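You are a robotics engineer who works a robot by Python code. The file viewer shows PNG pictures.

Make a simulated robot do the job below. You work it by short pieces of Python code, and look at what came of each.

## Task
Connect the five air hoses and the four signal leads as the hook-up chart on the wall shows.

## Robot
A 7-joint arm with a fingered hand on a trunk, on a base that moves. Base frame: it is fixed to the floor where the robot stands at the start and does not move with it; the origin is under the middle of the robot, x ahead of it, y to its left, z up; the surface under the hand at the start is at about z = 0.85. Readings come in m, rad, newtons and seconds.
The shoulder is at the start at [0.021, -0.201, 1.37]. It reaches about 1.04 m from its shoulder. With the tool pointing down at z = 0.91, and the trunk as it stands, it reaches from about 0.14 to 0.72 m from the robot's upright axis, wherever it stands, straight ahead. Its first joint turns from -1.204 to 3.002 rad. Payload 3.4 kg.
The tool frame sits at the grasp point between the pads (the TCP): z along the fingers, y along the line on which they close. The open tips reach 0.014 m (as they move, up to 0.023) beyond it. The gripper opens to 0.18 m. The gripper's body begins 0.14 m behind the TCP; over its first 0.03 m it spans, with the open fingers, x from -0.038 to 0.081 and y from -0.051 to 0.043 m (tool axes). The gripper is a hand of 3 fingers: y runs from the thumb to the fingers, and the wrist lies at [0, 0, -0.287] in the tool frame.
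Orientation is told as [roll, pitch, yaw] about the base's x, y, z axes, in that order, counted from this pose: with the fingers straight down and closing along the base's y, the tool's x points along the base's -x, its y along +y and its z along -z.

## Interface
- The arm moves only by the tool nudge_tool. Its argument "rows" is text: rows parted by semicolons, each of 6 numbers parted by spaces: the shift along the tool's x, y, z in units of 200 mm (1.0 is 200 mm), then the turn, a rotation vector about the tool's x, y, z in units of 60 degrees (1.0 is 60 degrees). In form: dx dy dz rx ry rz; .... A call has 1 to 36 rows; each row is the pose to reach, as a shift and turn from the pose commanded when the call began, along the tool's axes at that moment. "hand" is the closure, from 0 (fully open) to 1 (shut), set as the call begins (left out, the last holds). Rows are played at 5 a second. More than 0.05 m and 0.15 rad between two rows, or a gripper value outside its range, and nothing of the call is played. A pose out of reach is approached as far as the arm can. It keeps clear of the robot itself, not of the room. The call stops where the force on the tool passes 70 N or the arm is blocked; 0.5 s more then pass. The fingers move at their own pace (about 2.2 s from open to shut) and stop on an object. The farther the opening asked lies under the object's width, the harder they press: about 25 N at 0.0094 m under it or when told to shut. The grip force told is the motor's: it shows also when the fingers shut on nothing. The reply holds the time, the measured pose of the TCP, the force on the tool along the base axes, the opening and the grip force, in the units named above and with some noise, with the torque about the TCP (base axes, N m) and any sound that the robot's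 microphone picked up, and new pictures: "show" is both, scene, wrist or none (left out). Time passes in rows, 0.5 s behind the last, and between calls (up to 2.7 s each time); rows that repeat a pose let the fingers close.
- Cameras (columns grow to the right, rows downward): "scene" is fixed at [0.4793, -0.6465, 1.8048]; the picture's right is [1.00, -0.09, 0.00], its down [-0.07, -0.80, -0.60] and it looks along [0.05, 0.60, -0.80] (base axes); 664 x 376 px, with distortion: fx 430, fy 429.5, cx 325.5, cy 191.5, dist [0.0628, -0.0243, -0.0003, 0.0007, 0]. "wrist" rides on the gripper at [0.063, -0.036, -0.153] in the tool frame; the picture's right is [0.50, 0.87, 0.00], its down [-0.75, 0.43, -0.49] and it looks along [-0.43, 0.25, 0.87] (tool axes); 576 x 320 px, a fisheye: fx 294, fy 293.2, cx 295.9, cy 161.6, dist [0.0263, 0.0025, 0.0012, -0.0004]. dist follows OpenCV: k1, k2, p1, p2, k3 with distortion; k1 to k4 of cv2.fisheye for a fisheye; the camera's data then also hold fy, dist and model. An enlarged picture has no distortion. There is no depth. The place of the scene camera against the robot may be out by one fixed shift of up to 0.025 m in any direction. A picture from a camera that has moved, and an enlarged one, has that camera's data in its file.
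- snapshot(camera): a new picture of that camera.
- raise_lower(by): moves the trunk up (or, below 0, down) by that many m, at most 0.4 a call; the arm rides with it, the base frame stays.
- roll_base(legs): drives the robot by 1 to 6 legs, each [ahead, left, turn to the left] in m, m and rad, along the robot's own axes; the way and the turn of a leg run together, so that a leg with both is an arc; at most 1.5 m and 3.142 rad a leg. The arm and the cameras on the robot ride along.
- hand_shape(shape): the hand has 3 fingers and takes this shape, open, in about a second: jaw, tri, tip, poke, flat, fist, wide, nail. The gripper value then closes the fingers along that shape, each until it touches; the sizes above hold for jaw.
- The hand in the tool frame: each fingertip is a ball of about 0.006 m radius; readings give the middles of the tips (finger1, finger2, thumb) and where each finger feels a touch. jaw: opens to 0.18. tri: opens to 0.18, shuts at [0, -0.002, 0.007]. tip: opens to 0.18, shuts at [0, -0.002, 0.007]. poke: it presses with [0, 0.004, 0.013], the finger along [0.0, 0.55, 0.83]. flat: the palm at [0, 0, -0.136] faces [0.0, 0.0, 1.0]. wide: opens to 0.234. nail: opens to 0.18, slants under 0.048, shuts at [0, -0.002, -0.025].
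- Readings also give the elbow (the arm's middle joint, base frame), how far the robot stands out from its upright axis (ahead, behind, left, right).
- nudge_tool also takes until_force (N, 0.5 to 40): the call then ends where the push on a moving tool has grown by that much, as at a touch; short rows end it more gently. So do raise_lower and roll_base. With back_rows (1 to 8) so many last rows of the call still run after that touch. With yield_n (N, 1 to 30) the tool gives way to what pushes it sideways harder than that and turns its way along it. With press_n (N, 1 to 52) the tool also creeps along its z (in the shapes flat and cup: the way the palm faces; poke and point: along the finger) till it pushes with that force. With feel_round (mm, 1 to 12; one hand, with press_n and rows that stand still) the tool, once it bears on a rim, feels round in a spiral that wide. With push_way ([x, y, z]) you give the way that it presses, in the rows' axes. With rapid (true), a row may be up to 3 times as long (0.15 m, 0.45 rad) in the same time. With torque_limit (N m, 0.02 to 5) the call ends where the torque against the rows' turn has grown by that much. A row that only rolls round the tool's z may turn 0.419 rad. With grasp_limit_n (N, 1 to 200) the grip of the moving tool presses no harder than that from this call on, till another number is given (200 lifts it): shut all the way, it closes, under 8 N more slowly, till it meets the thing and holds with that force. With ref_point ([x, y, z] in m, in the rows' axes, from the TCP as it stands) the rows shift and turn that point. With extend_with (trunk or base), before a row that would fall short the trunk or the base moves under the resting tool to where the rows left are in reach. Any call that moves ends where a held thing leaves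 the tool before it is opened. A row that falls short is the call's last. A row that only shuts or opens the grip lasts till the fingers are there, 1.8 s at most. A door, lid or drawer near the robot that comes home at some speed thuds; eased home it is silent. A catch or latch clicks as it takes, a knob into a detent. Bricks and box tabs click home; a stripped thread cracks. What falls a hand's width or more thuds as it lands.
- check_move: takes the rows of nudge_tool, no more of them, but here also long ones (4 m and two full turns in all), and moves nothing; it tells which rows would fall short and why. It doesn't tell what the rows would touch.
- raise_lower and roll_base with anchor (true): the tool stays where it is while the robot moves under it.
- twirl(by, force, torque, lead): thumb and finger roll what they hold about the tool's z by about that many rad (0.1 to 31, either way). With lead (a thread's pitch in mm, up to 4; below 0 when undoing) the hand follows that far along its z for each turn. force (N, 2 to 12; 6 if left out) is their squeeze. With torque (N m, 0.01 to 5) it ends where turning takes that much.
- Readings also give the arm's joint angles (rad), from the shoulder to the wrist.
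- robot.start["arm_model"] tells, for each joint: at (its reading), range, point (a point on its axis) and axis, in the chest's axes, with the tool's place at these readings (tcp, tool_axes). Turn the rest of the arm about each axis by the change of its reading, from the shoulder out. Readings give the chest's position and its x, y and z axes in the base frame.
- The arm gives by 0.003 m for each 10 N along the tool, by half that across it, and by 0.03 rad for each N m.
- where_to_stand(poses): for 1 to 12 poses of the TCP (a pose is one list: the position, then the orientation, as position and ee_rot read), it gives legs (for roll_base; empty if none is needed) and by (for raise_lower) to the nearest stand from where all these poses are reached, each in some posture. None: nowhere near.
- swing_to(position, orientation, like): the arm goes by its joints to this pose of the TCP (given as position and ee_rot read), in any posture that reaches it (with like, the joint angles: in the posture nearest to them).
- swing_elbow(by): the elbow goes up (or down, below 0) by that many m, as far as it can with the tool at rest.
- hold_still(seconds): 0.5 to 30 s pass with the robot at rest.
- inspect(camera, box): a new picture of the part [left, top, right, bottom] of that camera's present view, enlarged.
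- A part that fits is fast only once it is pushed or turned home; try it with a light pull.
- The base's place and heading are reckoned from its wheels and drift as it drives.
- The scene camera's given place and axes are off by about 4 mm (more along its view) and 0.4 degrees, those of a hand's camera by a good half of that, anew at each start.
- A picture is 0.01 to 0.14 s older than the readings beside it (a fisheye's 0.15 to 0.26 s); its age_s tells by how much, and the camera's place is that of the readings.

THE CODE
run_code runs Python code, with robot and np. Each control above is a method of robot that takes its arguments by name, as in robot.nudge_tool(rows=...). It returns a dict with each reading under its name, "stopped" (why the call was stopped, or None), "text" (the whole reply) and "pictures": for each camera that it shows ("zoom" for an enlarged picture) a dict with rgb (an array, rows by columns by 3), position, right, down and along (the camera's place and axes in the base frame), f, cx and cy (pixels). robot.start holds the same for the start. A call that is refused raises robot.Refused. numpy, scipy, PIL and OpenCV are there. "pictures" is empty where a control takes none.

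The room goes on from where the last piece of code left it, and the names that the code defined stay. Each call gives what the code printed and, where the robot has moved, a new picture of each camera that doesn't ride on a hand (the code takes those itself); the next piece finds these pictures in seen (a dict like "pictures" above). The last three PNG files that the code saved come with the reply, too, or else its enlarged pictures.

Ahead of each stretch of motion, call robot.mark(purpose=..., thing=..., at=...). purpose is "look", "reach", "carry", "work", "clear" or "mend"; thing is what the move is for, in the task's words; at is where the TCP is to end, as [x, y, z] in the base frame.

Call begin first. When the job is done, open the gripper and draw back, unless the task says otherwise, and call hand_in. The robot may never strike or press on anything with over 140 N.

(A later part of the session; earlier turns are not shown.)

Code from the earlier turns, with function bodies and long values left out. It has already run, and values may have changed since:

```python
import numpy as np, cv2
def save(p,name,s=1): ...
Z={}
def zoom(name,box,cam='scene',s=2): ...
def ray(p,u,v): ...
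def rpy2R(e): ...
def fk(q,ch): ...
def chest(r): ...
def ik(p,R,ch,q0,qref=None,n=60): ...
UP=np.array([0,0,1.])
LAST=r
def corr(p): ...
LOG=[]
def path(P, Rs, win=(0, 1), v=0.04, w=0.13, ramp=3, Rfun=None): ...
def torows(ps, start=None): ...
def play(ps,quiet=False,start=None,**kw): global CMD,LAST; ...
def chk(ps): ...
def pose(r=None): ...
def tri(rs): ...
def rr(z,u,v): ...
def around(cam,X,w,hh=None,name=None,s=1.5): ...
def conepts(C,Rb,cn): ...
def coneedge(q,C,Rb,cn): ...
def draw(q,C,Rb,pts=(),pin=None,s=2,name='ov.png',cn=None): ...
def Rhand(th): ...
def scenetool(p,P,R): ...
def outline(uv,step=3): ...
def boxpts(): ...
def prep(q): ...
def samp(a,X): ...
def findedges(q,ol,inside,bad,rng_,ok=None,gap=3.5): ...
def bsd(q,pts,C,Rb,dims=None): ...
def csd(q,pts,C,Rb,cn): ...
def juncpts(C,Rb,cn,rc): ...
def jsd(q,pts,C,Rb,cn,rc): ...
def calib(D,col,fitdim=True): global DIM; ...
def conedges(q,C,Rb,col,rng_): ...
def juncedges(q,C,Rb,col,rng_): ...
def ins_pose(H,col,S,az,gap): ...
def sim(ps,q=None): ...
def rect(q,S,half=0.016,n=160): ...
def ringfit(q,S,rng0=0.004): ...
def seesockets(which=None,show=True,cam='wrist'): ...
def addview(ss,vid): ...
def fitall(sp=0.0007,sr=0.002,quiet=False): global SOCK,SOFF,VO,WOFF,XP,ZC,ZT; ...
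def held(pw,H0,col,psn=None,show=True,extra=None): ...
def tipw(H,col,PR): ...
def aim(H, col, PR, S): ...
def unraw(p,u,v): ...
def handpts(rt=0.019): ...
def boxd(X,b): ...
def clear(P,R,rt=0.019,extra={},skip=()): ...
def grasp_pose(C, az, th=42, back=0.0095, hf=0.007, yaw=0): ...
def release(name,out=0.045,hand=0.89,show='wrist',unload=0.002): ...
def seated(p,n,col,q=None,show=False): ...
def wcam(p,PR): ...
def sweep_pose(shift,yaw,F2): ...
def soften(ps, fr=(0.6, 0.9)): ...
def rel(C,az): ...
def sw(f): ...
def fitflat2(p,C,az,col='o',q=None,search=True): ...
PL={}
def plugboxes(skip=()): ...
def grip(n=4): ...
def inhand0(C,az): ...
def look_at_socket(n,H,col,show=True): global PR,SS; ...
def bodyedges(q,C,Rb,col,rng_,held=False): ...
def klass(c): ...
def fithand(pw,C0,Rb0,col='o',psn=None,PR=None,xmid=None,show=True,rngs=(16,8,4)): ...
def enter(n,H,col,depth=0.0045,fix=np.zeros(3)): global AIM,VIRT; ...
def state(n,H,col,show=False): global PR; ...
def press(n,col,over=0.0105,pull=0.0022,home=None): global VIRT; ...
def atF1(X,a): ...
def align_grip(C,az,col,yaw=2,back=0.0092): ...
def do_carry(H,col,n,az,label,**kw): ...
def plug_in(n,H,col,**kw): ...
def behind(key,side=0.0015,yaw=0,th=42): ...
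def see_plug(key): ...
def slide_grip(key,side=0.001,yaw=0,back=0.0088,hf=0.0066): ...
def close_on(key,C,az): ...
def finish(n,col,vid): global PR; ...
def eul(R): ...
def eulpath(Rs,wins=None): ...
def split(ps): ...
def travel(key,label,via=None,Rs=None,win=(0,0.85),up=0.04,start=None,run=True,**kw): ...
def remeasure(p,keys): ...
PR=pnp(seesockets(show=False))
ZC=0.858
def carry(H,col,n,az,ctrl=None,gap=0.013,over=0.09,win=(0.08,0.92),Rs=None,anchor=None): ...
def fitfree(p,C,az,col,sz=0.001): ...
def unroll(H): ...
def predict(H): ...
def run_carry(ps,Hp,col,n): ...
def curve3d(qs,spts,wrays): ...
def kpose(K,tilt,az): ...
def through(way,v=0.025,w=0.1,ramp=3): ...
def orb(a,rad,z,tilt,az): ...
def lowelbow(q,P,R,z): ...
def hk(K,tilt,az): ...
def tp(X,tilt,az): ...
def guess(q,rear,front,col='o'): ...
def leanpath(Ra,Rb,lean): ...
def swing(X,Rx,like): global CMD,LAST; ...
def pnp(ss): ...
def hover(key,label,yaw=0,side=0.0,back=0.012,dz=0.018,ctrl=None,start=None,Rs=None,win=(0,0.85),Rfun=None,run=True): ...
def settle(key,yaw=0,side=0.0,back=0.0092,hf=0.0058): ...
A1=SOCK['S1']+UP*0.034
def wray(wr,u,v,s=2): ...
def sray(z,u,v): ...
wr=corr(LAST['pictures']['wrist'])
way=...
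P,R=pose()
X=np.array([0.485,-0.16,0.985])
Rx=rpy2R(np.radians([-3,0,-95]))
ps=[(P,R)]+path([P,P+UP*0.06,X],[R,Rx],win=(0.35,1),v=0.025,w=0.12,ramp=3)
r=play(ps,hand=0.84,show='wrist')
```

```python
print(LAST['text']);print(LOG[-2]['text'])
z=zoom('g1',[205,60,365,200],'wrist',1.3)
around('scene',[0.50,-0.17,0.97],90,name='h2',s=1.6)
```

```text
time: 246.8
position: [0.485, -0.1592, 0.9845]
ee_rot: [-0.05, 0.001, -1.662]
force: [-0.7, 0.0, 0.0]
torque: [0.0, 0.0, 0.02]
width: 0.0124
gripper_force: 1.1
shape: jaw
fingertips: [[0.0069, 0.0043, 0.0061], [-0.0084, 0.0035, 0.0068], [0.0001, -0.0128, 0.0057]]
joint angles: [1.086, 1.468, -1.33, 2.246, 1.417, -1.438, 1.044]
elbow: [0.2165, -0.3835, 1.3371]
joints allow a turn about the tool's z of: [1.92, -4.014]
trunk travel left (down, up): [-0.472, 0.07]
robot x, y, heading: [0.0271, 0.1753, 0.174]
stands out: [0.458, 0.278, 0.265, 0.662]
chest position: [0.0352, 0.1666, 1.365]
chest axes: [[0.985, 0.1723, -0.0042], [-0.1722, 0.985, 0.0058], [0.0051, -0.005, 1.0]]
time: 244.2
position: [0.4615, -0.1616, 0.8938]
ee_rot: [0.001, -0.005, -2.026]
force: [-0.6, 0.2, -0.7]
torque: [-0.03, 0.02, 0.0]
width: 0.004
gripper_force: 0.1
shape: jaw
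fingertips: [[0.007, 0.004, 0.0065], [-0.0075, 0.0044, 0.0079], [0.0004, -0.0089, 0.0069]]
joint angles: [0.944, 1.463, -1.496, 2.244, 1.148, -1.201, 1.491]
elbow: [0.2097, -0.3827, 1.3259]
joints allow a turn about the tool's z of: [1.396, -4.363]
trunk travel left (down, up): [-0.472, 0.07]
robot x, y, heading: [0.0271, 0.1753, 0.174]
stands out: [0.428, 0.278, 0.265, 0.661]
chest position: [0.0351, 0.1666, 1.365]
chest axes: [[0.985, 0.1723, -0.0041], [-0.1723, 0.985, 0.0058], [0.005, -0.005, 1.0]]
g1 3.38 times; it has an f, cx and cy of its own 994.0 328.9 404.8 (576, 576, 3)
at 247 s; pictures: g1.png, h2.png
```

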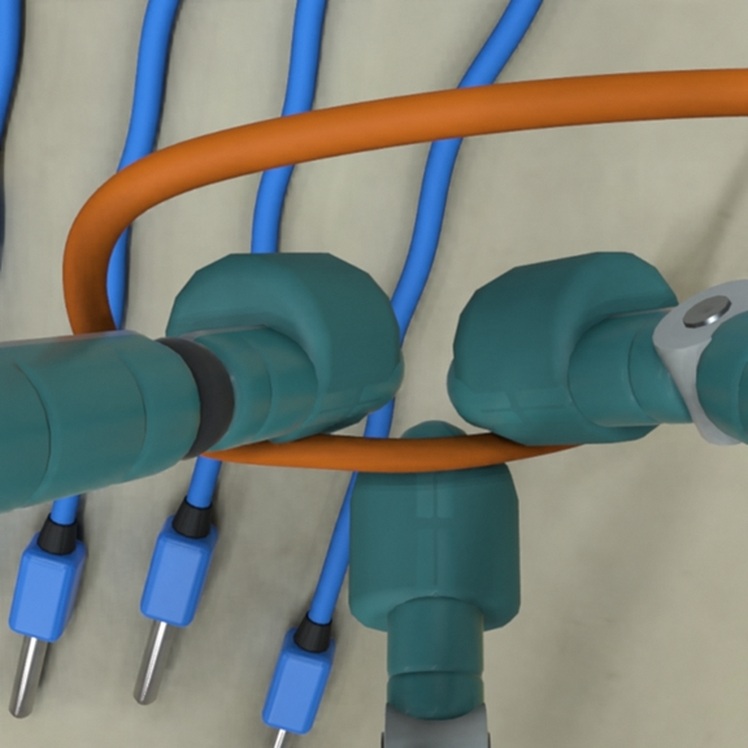

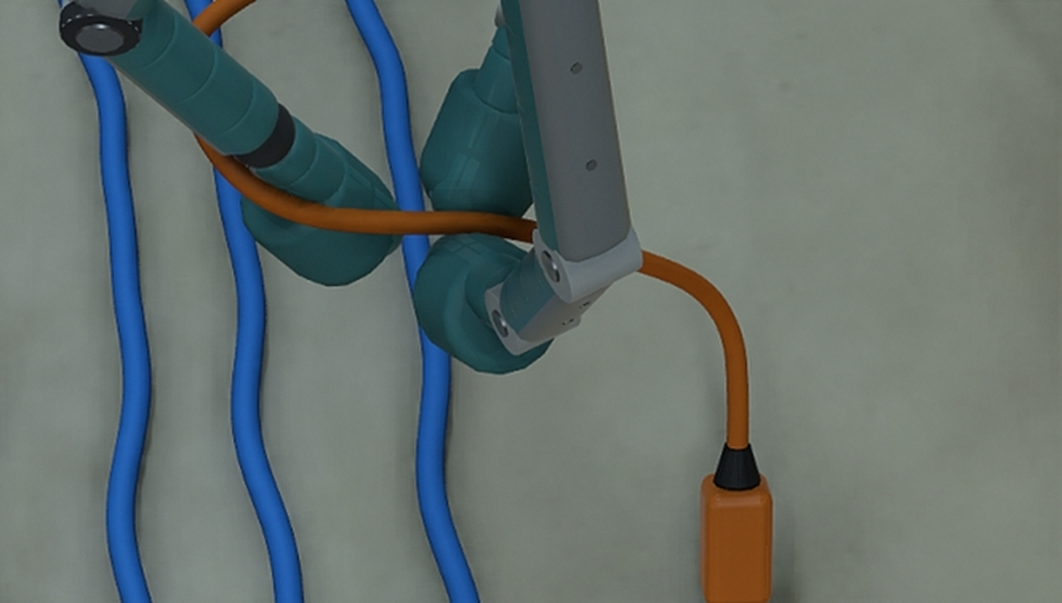

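```python
P,R=pose();X=np.array([0.478,-0.128,0.905])
ps=path([P,[0.478,-0.135,0.95],X],[R,R],v=0.02,w=0.1,ramp=2)
robot.mark(purpose='mend',thing='signal lead from S1',at=X.tolist())
r=play(ps+[ps[-1]]*2,hand=0.8,show='wrist');save(r['pictures']['wrist'],'w.png',2)
z=zoom('z1',[290,160,450,345],'scene',2)
```

```text
time: 248.5 | position: [0.4787, -0.1275, 0.9037] | ee_rot: [-0.05, 0.001, -1.662] | force: [0.0, 0.1, -0.1] | mean force: [0.26, 0.17, -0.17] | torque: [0.0, 0.0, -0.01] | width: 0.0359 | gripper_force: 0.0 | fingertips: [[0.0214, 0.0117, 0.0065], [-0.0212, 0.0118, 0.0066], [0.0002, -0.024, 0.0073]] | joint angles: [1.042, 1.368, -1.511, 2.204, 1.244, -1.292, 1.14] | joints allow a turn about the tool's z of: [1.745, -4.014]
  n 8 err [ 0.6085  0.1361 -1.8898] [-0.1268 -0.0874 -0.1131] stopped None
z1 2.05 times; it has an f, cx and cy of its own 880.4 241.5 64.4 (377, 664, 3)
at 248 s; pictures: scene, w.png, z1.png
```

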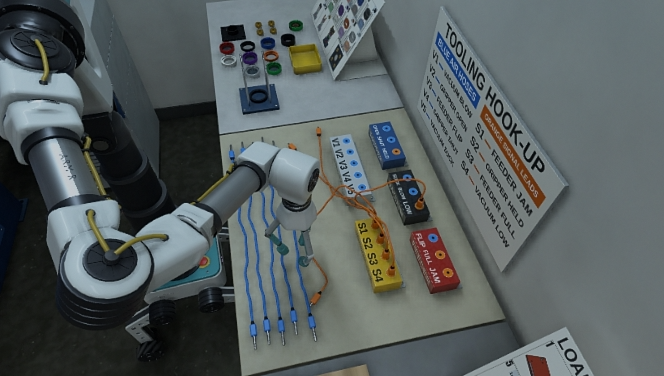

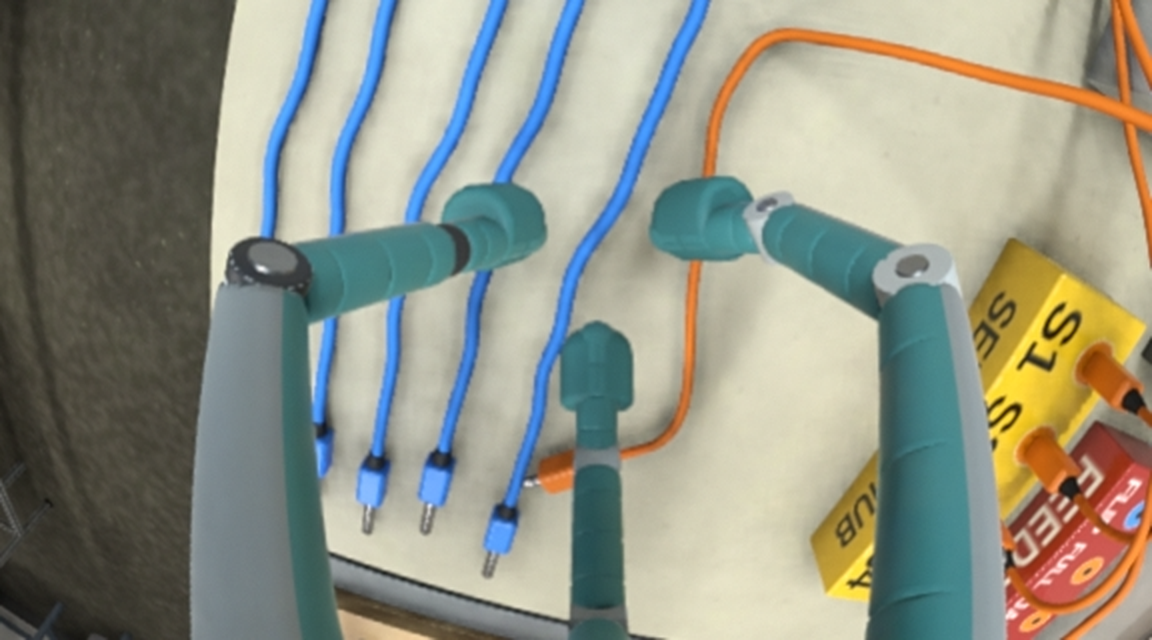

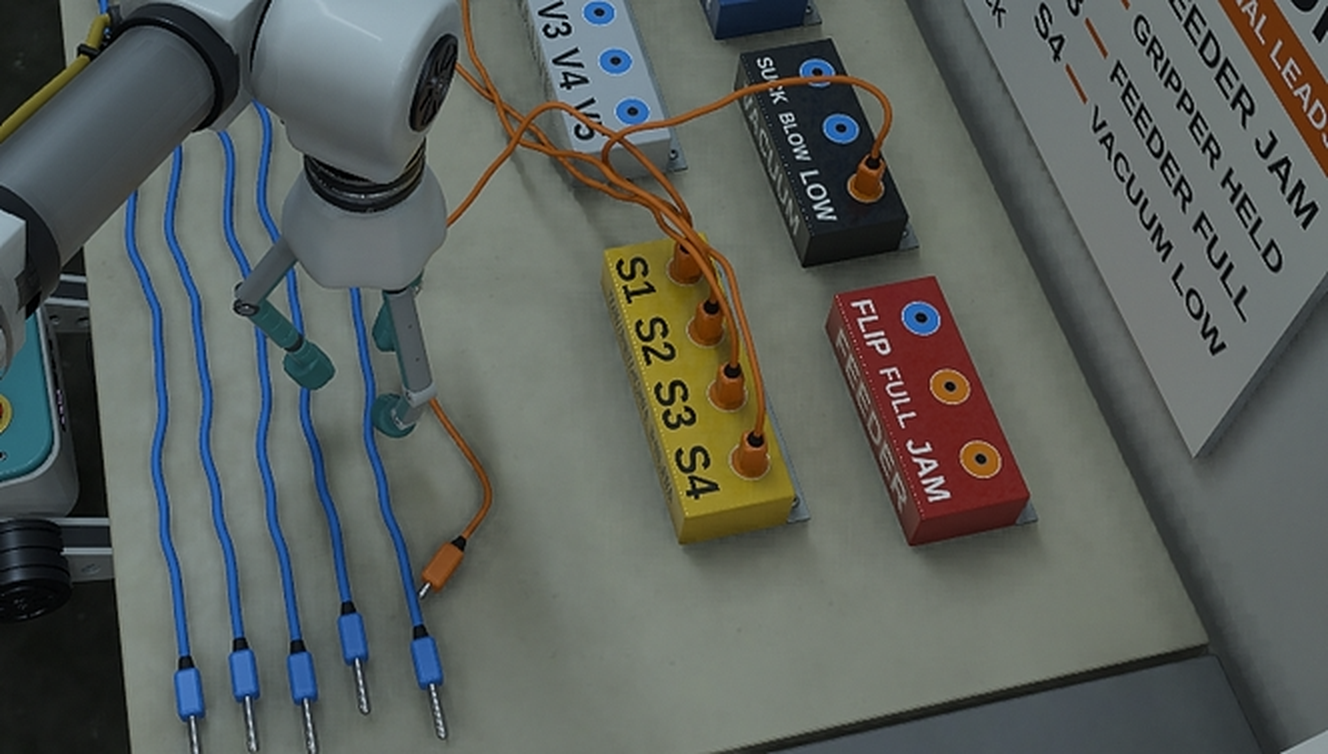

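```python
q=corr(Z['z1']);c,a=guess(q,(443,566),(422,593));PL['O3f']=(c,a,'o')
around('scene',np.r_[c,ZC],60,name='h1',s=1.5);remeasure(Z['h1'],['O3f'])
C,az,_=PL['O3f'];ch=chest(LAST)
for yw in (0,5,10):
    G,RG=grasp_pose(C,az,yaw=yw,back=0.0088)
    q,e=ik(G,RG,ch,np.array([1.1,0.75,-1.6,1.12,1.087,-1.9,-0.377]),n=80)
    print(yw,clear(G,RG,0.019,plugboxes(['O3f'])),q.round(2),round(e,4),fk(q,ch)[2][3].round(2))
around('wrist',np.r_[C,ZC],80,name='g1',s=1)
```

```text
O3f [ 0.5128 -0.2373] -130.3 1.0 95 moved [-0.6 -0.6]
0 (np.float64(29.6), 'B5n') [ 1.28  0.81 -1.95  1.43  1.43 -1.79  0.01] 0.0 [ 0.4  -0.23  1.27]
5 (np.float64(28.8), 'B5n') [ 1.28  0.83 -1.96  1.5   1.37 -1.79 -0.01] 0.0 [ 0.39 -0.23  1.27]
10 (np.float64(28.1), 'B5n') [ 1.27  0.84 -1.97  1.56  1.31 -1.79 -0.03] 0.0 [ 0.39 -0.24  1.27]
at 248 s; pictures: h1.png, g1.png
```

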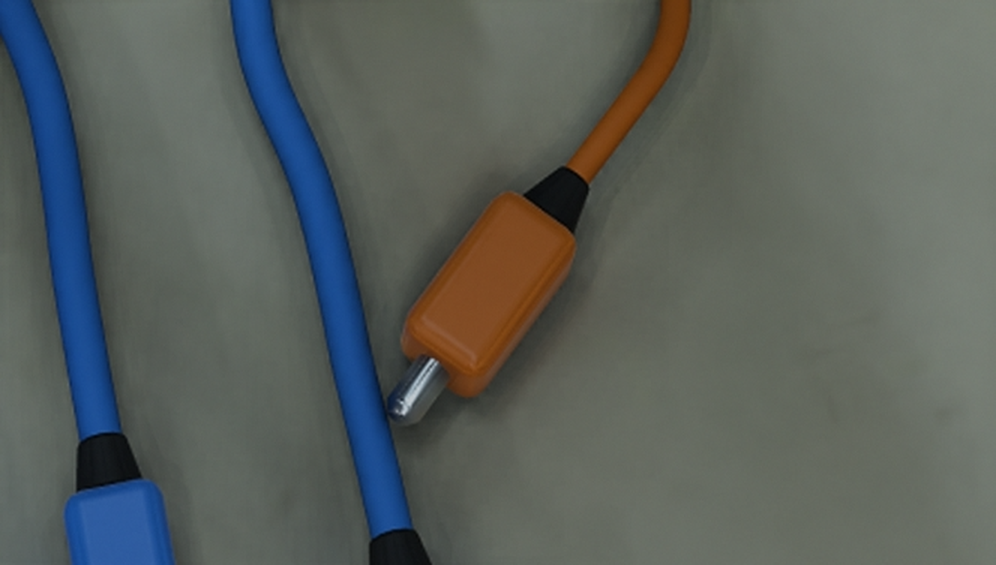

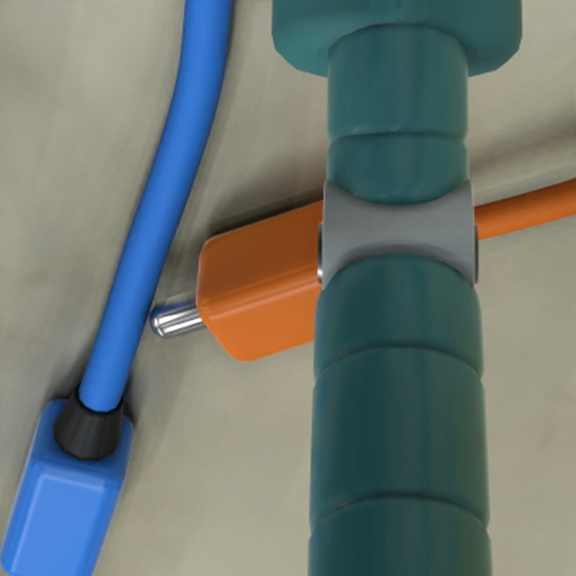

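```python
P,R=pose()
ok=hover('O3f','far plug of the signal lead from S1',yaw=3,ctrl=[P+[0.005,-0.04,0.04]],win=(0,0.92))
```

```text
13 min clearance (np.float64(37.0), 'S')
[0.0, 0.6, 0.1] None [1.276, 0.843, -1.897, 1.52, 1.386, -1.862, 0.017] [0.3892, -0.2388, 1.2763] None None
g1 3.66 times; it has an f, cx and cy of its own 1076.2 271.5 334.2 (576, 576, 3)
moved [ 2.6 -0.1] az -130.2 rms 0.99 81 [[-9.6, -16.1, 25.5], [-10.7, 14.7, 24.6], [8.3, -0.0, 46.9]]
at 251 s; pictures: scene, w.png, g1.png
```

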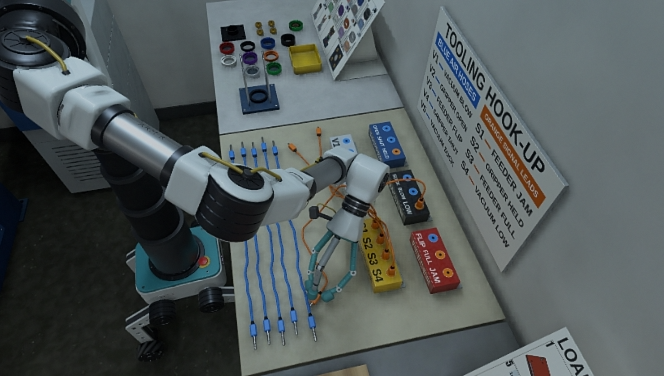

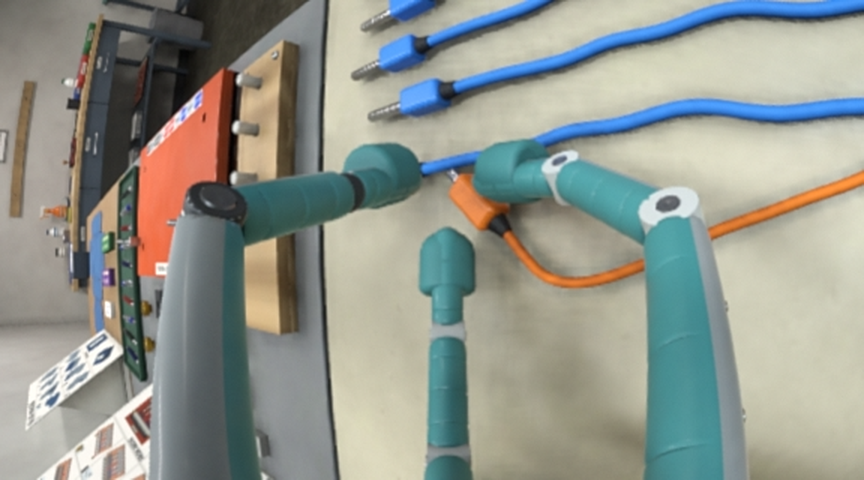

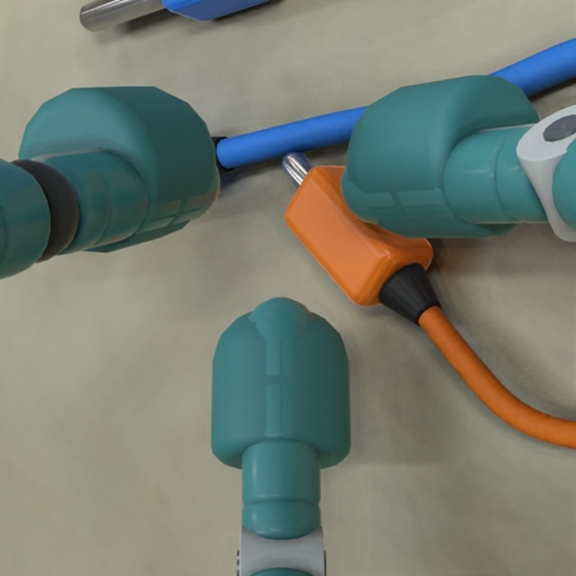

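```python
HAND=0.982
def close_on(key,C,az,sink=0.002):
    col=PL[key][2];P,R=pose();r=play([(P-UP*sink,R)]*4,hand=HAND,grasp_limit_n=16,start=(P,R),show='wrist',quiet=True);print('grip',r['gripper_force'],r['width'],r['force'],r['fingertips'],r.get('touch'))
    zoom('g2',[255,100,345,190],'wrist',1.0);H=held(Z['g2'],inhand0(C,az),col,show=False)
    if r['gripper_force']>5 and r.get('touch') and all(t is not None for t in r['touch'][:2]): PL.pop(key)
    return H
H=settle('O3f',yaw=2,side=0.0,back=0.0088,hf=0.0056)
```

```text
g1 4.27 times; it has an f, cx and cy of its own 1255.4 269.0 340.8 (576, 576, 3)
flank [[-8.2, -16.1, 7.0], [-9.9, 16.1, 7.7], [9.0, 0.6, 27.9]] az -131.1 1.43 136 [[0.0149, 0.0108, 0.0141], [-0.0136, 0.0112, 0.0137], None] [1.3, -1.2, 1.8]
grip 16.3 0.0137 [-0.1, -1.0, 3.9] [[0.0113, 0.0045, 0.0053], [-0.0101, 0.0029, 0.0061], [0.0001, -0.006, 0.0052]] [[0.0071, 0.0037, 0.0057], [-0.0063, 0.0037, 0.0066], [-0.0003, -0.0056, 0.0083]]
g2 6.26 times; it has an f, cx and cy of its own 1841.8 261.5 395.6 (576, 576, 3)
C [-2.5 -0.8  7.1] th 46.2 yaw -8.9 roll 1.3 tip [ -5.9 -16.5  22.1] rms 0.71 12 23 26 0
depth votes [ 2.4 -8.7  6.3] -> 2.9 C [-3.5  0.   9.6] tips [[-8.4, -13.7, 0.3], [-3.4, 7.2, 0.4], [0.7, -3.6, 7.4]]
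at 254 s; pictures: scene, g1.png, g2.png
```

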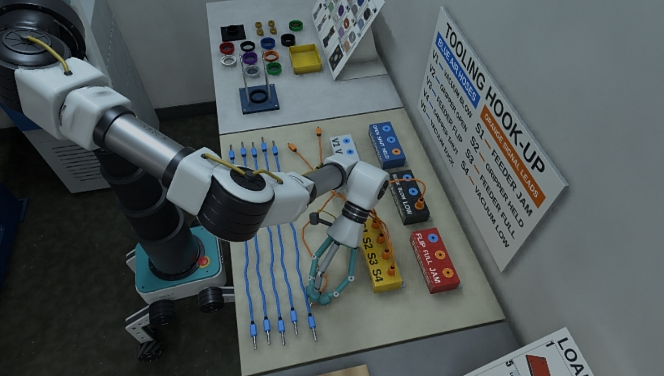

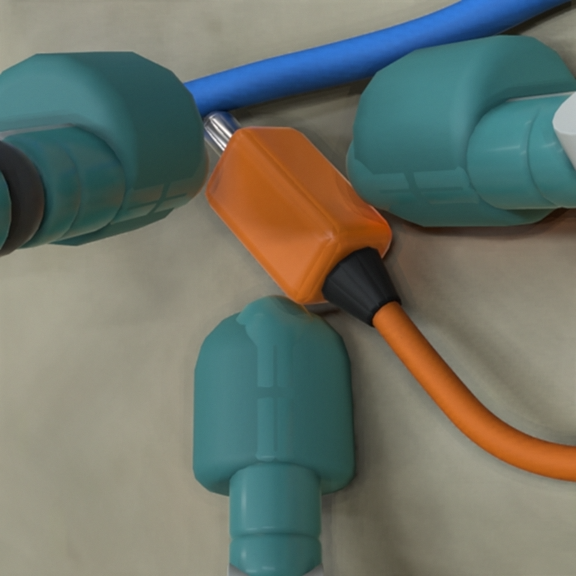

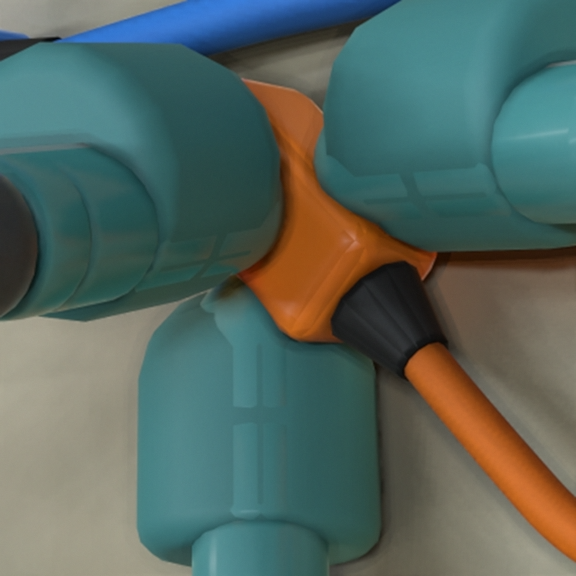

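```python
H=held(Z['g2'],(np.array([0.0015,0.0005,0.0105]),Rhand(41)),'o',show=True)
```

```text
C [1.6 1.  9.8] th 40.6 yaw 2.4 roll 1.4 tip [  2.5 -13.4  26.4] rms 0.50 41 57 26 0
depth votes [2.4 2.2 2.6] -> 2.5 C [ 0.7  1.7 11.9] tips [[-6.4, -10.8, 2.4], [-5.7, 10.6, 2.6], [-0.2, 0.8, 10.2]]
at 254 s; pictures: ov.png
```

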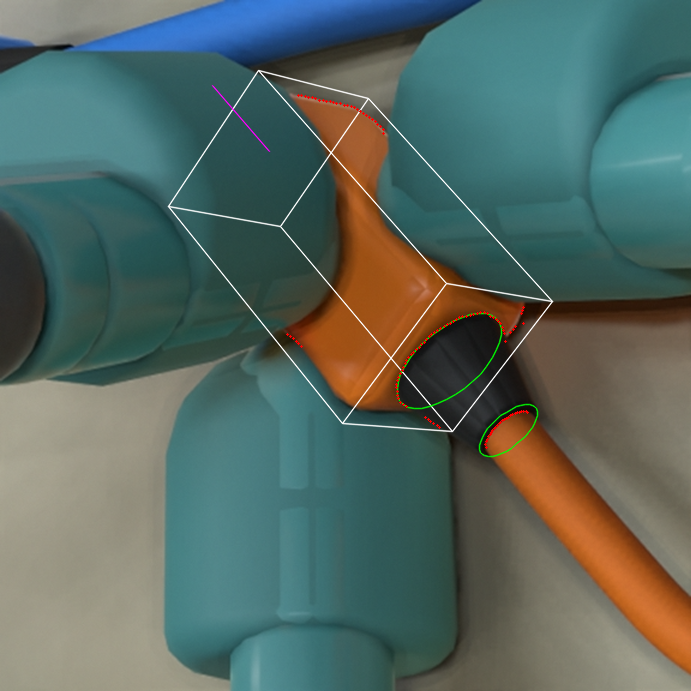

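```python
Hp=predict(H);P,R=pose()
ps=carry(Hp,'o','JAM',38,ctrl=[P+UP*0.16,np.array([0.62,-0.23,1.13])],over=0.15,win=(0.06,0.8),anchor=A1)
print(np.c_[sim(ps),[x[0] for x in ps]][::2].round(2));t=robot.check_move(rows=torows(ps)[0])['text'];print(t)
if 'every row' in t and sim(ps)[:,5].max()<-0.25:
    H=run_carry(ps,Hp,'o','JAM');z=zoom('z1',[320,150,460,290],'scene',2)
```

```text
20 min clearance (np.float64(23.5), 'F') end (np.float64(23.5), 'F')
cable span [np.float64(0.23), np.float64(0.22), np.float64(0.21), np.float64(0.21), np.float64(0.21), np.float64(0.21), np.float64(0.21), np.float64(0.21), np.float64(0.21), np.float64(0.2)]
[[ 1.25  0.84 -1.89  1.48  1.38 -1.84  0.01  0.    0.39 -0.24  1.27  0.52 -0.23  0.88]
 [ 1.36  0.92 -1.85  1.59  1.42 -1.92  0.01  0.    0.38 -0.26  1.3   0.53 -0.23  0.94]
 [ 1.47  1.06 -1.75  1.7   1.46 -1.88 -0.03  0.    0.35 -0.3   1.34  0.56 -0.23  1.  ]
 [ 1.52  1.17 -1.66  1.74  1.49 -1.76 -0.08  0.    0.32 -0.33  1.35  0.59 -0.23  1.04]
 [ 1.54  1.27 -1.59  1.75  1.52 -1.58 -0.13  0.    0.29 -0.35  1.36  0.62 -0.23  1.06]
 [ 1.52  1.35 -1.55  1.74  1.56 -1.36 -0.18  0.    0.26 -0.36  1.36  0.66 -0.23  1.07]
 [ 1.47  1.39 -1.54  1.69  1.62 -1.07 -0.25  0.    0.25 -0.37  1.36  0.71 -0.23  1.06]
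 [ 1.37  1.32 -1.54  1.52  1.73 -0.78 -0.4   0.    0.27 -0.36  1.34  0.77 -0.22  1.04]
 [ 1.28  1.15 -1.53  1.26  1.83 -0.72 -0.57  0.    0.32 -0.32  1.31  0.81 -0.22  0.97]
 [ 1.22  1.1  -1.52  1.16  1.88 -0.68 -0.64  0.    0.33 -0.31  1.3   0.82 -0.22  0.94]]
every row is in reach
fingertips at the last pose, as now bent (base frame): [[0.818, -0.21, 0.931], [0.83, -0.227, 0.931], [0.817, -0.224, 0.925]]
time: 259.4 | position: [0.8187, -0.2222, 0.9331] | ee_rot: [0.643, -0.039, -0.902] | force: [0.1, 0.3, -0.6] | torque: [-0.02, -0.04, -0.03] | width: 0.0096 | gripper_force: 16.3 | fingertips: [[0.0108, 0.0059, 0.0062], [-0.01, 0.006, 0.007], [0.0001, -0.0051, 0.0057]] | touch: [[0.0083, 0.0055, 0.0054], [-0.0057, 0.0059, 0.0061], [0.0003, -0.0025, 0.0082]] | joint angles: [1.307, 1.105, -1.656, 1.197, 1.92, -0.637, -0.63] | joints allow a turn about the tool's z of: [4.014, -2.269]
  n 20 err [0.6038 0.6825 0.0448] [0.2033 0.0327 0.3819] stopped None
g2 6.26 times; it has an f, cx and cy of its own 1841.8 261.5 395.6 (576, 576, 3)
pnp [-0.2  0.9 -0.3 -0.5 -0.  -1.2] rms 0.31 ['FLIP', 'FULL', 'JAM'] dP [ 0.2 -0.8  0.7]
C [ 1.2  3.5 11.7] th 33.8 yaw 1.8 roll -0.5 tip [ 1.9 -8.7 29.9] rms 0.47 40 94 6 0
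depth votes [ 2.4  1.7 -0.3] -> 0.9 C [ 0.9  3.8 12.5] tips [[-6.1, -10.1, 1.7], [-6.1, 10.7, 1.3], [-0.7, 0.7, 11.2]]
tip-JAM [ 2.   1.  13.5] dir [ 0.048  0.027 -0.998]
z1 2.69 times; it has an f, cx and cy of its own 1158.4 159.4 111.7 (377, 664, 3)
at 259 s; pictures: scene, ov.png, h2.png, z1.png
```

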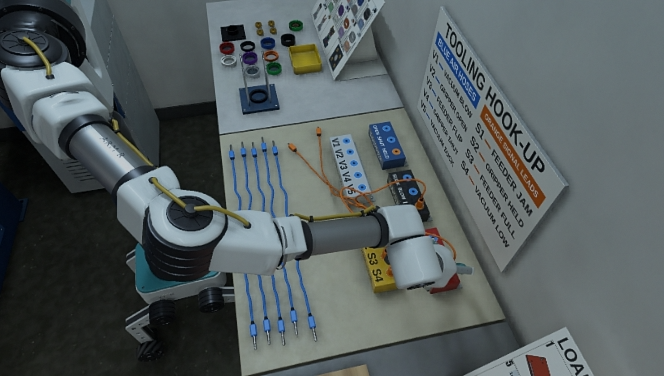

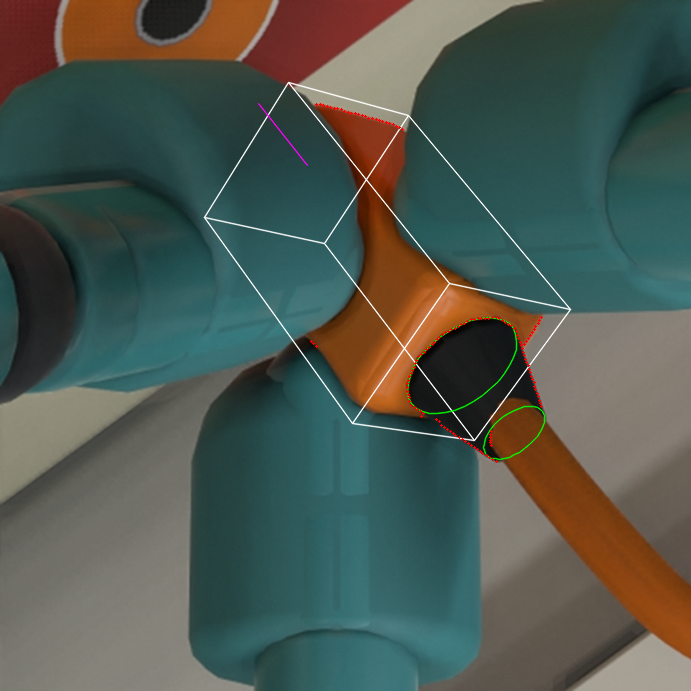

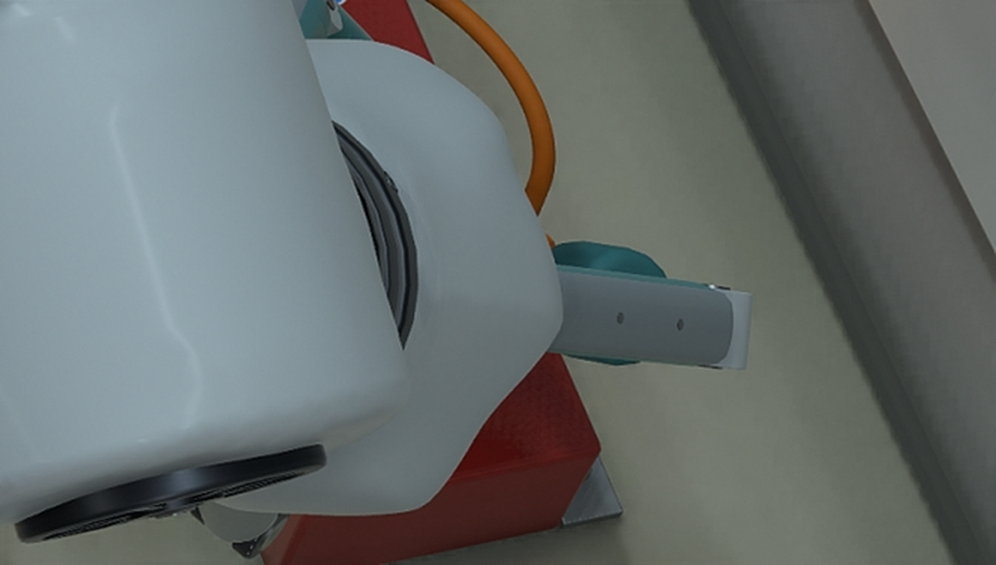

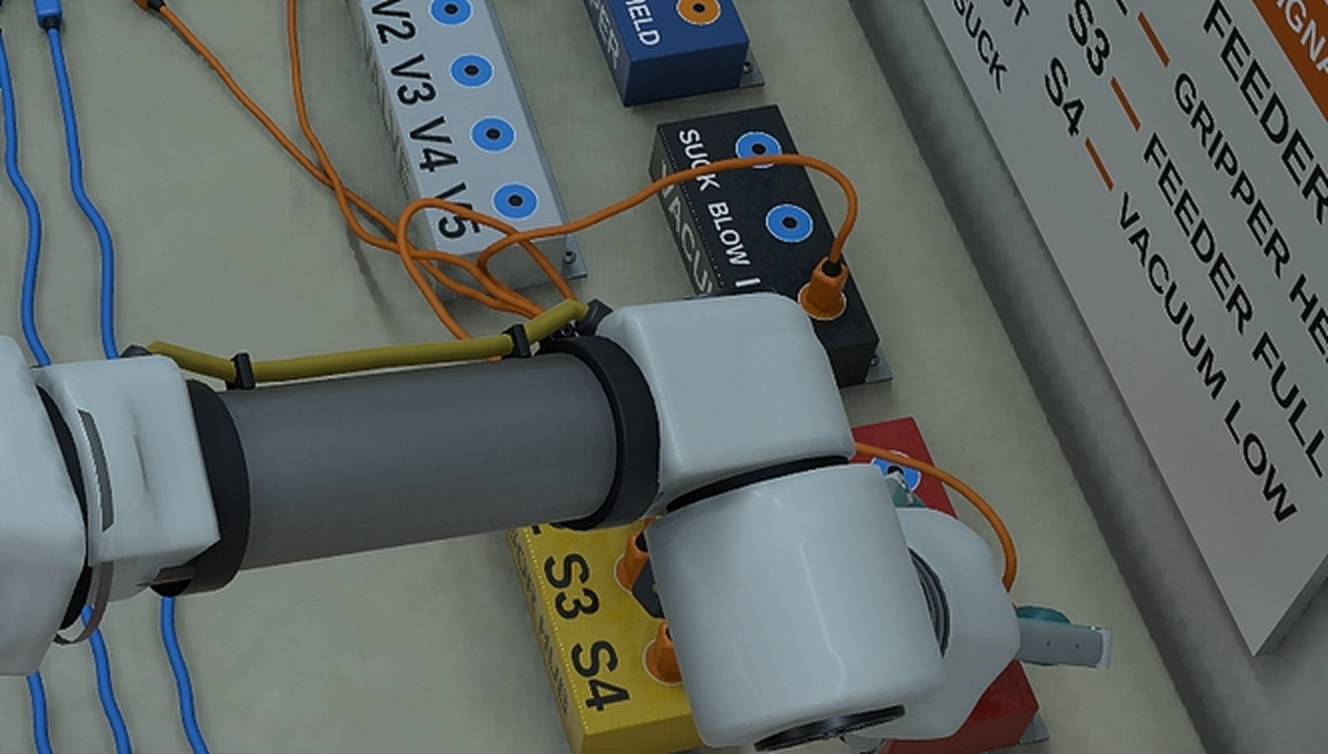

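```python
H3,good=plug_in('JAM',H,'o');print(good,LAST['fingertips'])
if good: finish('JAM','o','v13');save(LAST['pictures']['wrist'],'w.png',2)
```

```text
enter: force [-1.0, 0.4, 3.6] was [ 0.1  0.3 -0.6] heard None stopped None
g2 6.26 times; it has an f, cx and cy of its own 1841.8 261.5 395.6 (576, 576, 3)
pnp [-0.5  1.3 -2.  -0.2  0.2 -0.5] rms 0.27 ['FLIP', 'FULL', 'JAM'] dP [-1.1 -1.2  1.8]
C [1.8 3.2 9.7] th 35.3 yaw 2.5 roll 4.5 tip [ 2.8 -9.5 27.6] rms 0.57 18 91 25 0
depth votes [2.4 3.7 1.8] -> 2.4 C [ 1.   3.9 11.8] tips [[-5.3, -9.9, 2.4], [-5.6, 10.8, 0.2], [0.2, 1.7, 10.8]]
tip-JAM [-0.5 -0.3 -1.4] dir [-0.02  -0.004 -1.   ]
press+pull: force [-0.8, -1.1, -2.3] None heard snap stopped None grip 16.1
g2 6.26 times; it has an f, cx and cy of its own 1841.8 261.5 395.6 (576, 576, 3)
pnp [-0.3  0.4 -0.6 -0.   0.2 -0.1] rms 0.21 ['FLIP', 'FULL'] dP [-0.3 -0.4  0.5]
C [ 1.3  4.8 10.9] th 35.0 yaw 2.1 roll 4.5 tip [ 2.1 -7.9 28.9] rms 0.41 16 89 25 0
depth votes [ 2.4  1.3 -0.1] -> 0.8 C [ 1.   5.  11.6] tips [[-5.4, -9.8, 2.5], [-6.7, 10.1, 0.4], [-0.1, 1.4, 11.0]]
tip-JAM [-0.   0.1 -9.2] dir [-0.022 -0.01  -1.   ]
True [[0.0108, 0.0069, 0.0058], [-0.0093, 0.0076, 0.0057], [0.0005, -0.004, 0.0051]]
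time: 264.5 | position: [0.7978, -0.2385, 0.9772] | ee_rot: [0.593, -0.034, -0.901] | force: [-0.6, 0.1, -1.1] | torque: [-0.06, -0.02, 0.01] | width: 0.0215 | gripper_force: 0.1 | fingertips: [[0.0144, 0.0085, 0.0073], [-0.0143, 0.0082, 0.0069], [-0.0003, -0.0166, 0.0074]] | joint angles: [1.395, 1.19, -1.665, 1.314, 1.826, -0.747, -0.52] | joints allow a turn about the tool's z of: [3.84, -2.443]
  n 7 err [0.2169 0.3188 4.0292] [-0.0582 -0.2868 -0.0455] stopped None
pnp [-1.1 -0.6  0.1  0.6 -1.5 -0.4] rms 0.13 ['FLIP', 'FULL', 'JAM'] dP [-0.6 -0.8 -1.2]
JAM gap under plug mm 0.5 xy [0.  0.2] edge pts 132
at 265 s; pictures: scene, g2.png, w.png
```

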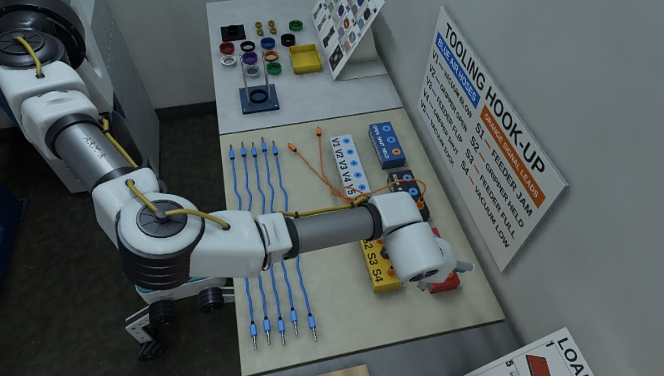

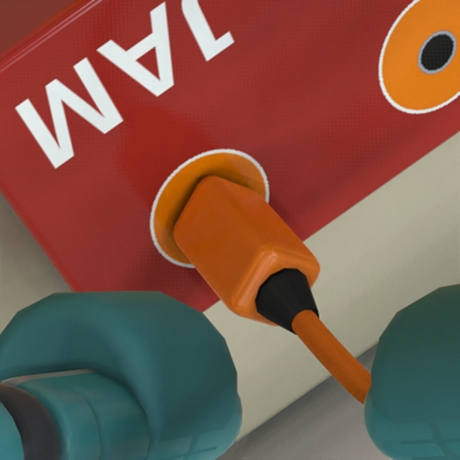

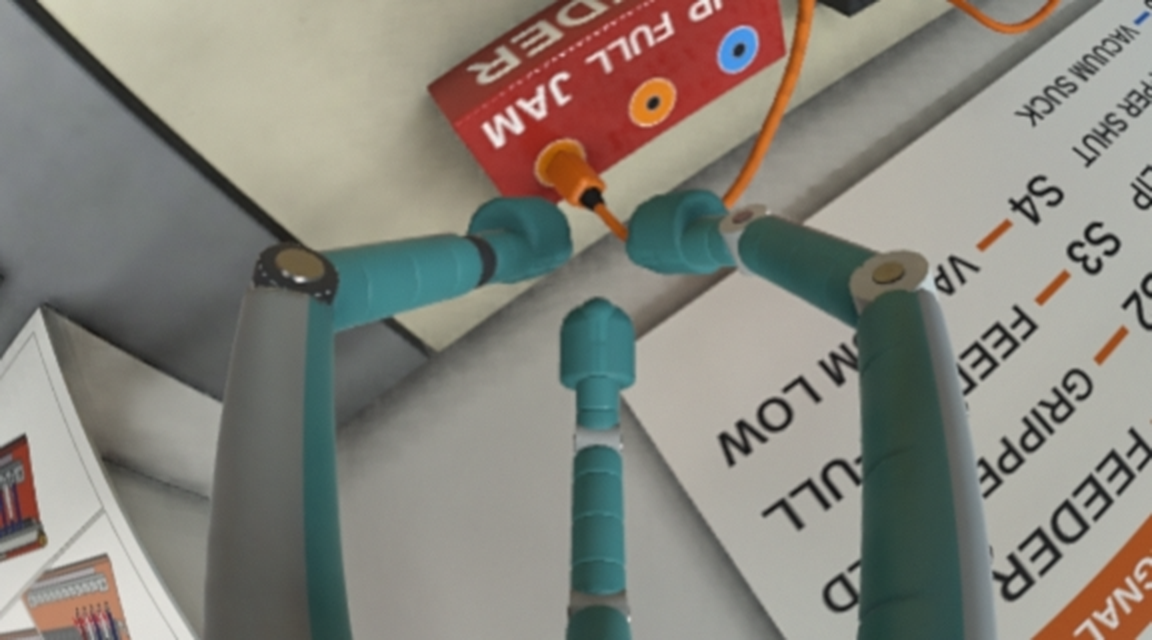

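```python
z=zoom('z1',[305,160,385,220],'scene',2)
around('scene',[0.53,0.27,ZC],80,name='h1',s=1.3);remeasure(Z['h1'],['O2f','O4f'])
around('scene',[0.38,0.245,ZC],90,name='h2',s=1.3);remeasure(Z['h2'],['B1f','B2f','B3f','B4f','B5f'])
```

```text
z1 6.28 times; it has an f, cx and cy of its own 2700.5 209.7 197.7 (377, 664, 3)
O2f [0.4837 0.2449] 122.9 0.44 54 moved [-2.5 -2.5]
O4f [0.5682 0.3029] 89.0 0.37 57 moved [-0.9  4.4]
B1f [0.3042 0.232 ] 97.6 0.9 51 moved [0.1 0.2]
B2f [0.3381 0.2399] 97.1 0.9 50 moved [0.  0.2]
B3f [0.3699 0.2354] 96.7 0.79 50 moved [0.1 0.2]
B4f [0.3988 0.2548] 97.0 0.79 49 moved [0.  0.3]
B5f [0.4317 0.2367] 96.6 0.73 50 moved [0.  0.3]
at 265 s; pictures: z1.png, h1.png, h2.png
```

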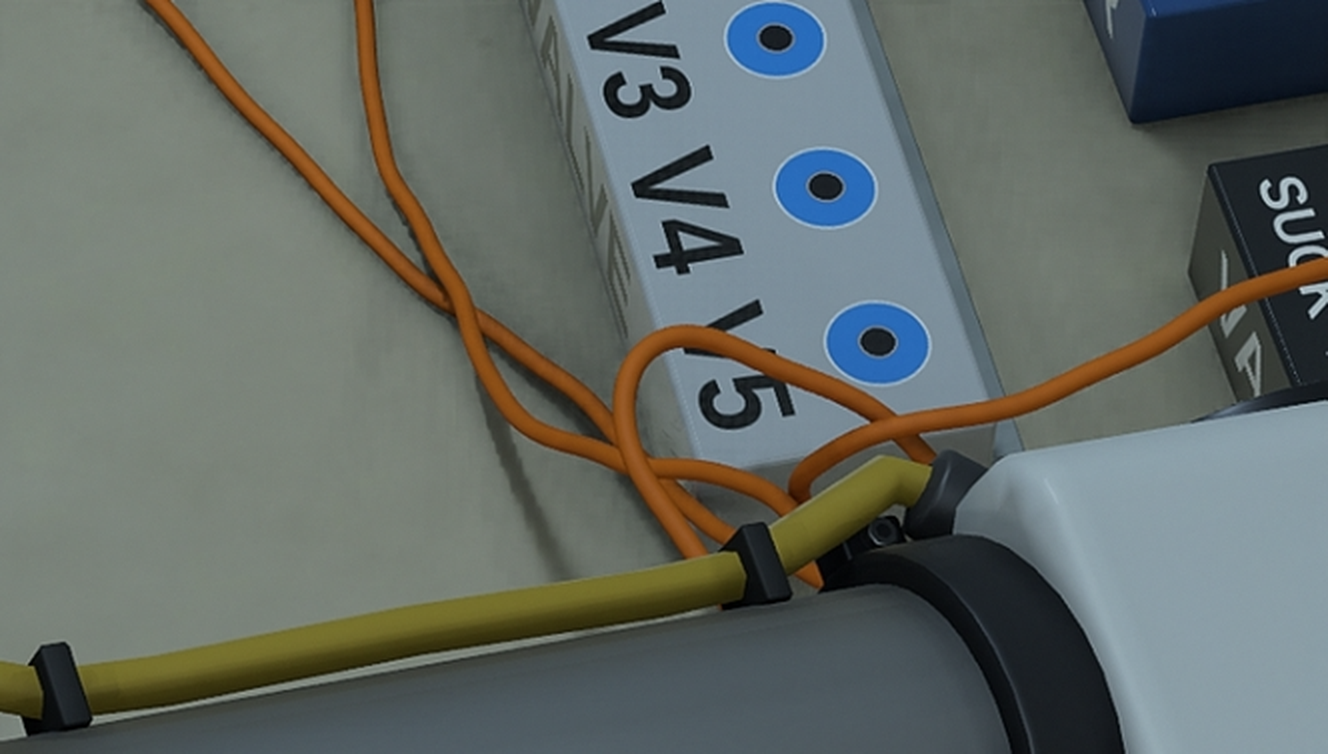

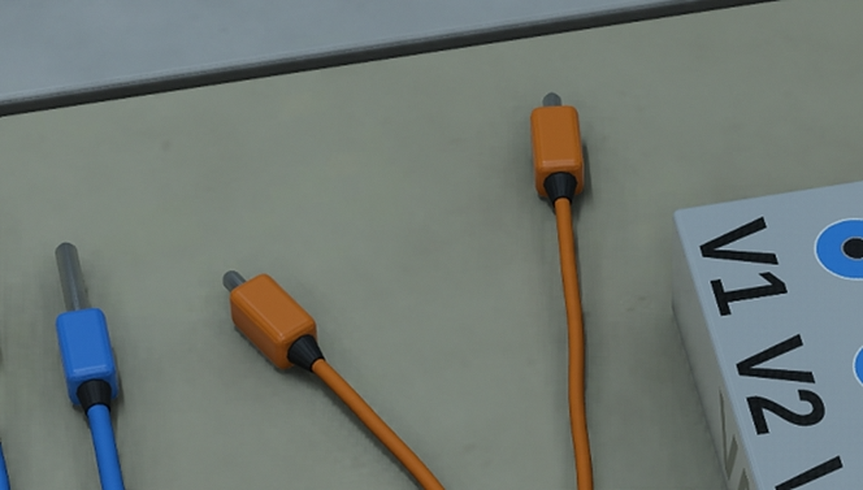

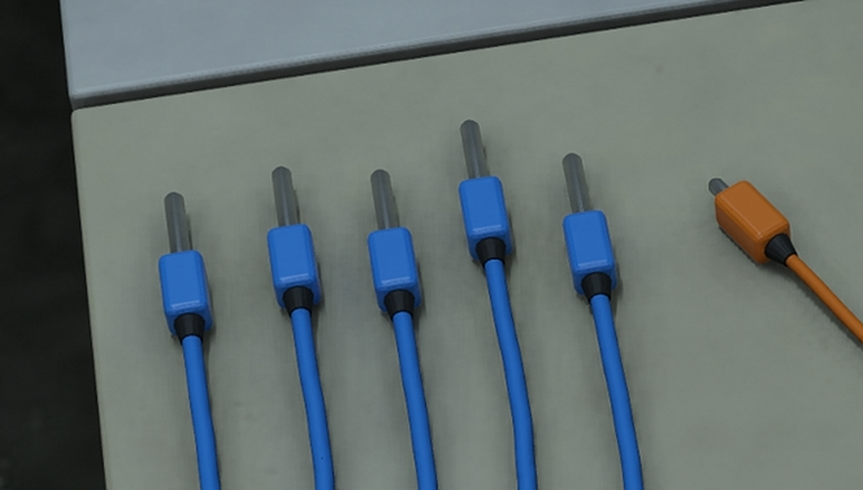

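```python
p0=PR[0]
ok=hover('O2f','far plug of the signal lead from S3',yaw=0,start=PR,ctrl=[p0+[-0.02,-0.01,0.15],np.array([0.66,-0.05,1.2]),np.array([0.53,0.2,1.12])],win=(0.08,0.85))
z=zoom('z1',[320,160,460,295],'scene',2)
```

```text
24 min clearance (np.float64(24.7), 'V')
[-0.2, 1.0, -0.3] None [1.211, 0.724, -1.686, 1.642, 2.14, -0.925, 1.716] [0.4082, -0.1986, 1.255] None None
g1 3.66 times; it has an f, cx and cy of its own 1076.2 271.5 334.2 (576, 576, 3)
moved [3.4 1. ] az 123.1 rms 0.49 86 [[-10.5, -15.0, 23.0], [-10.3, 17.3, 23.5], [7.4, 1.0, 43.1]]
z1 2.80 times; it has an f, cx and cy of its own 1202.1 152.8 87.9 (377, 664, 3)
at 270 s; pictures: scene, w.png, g1.png, z1.png
```

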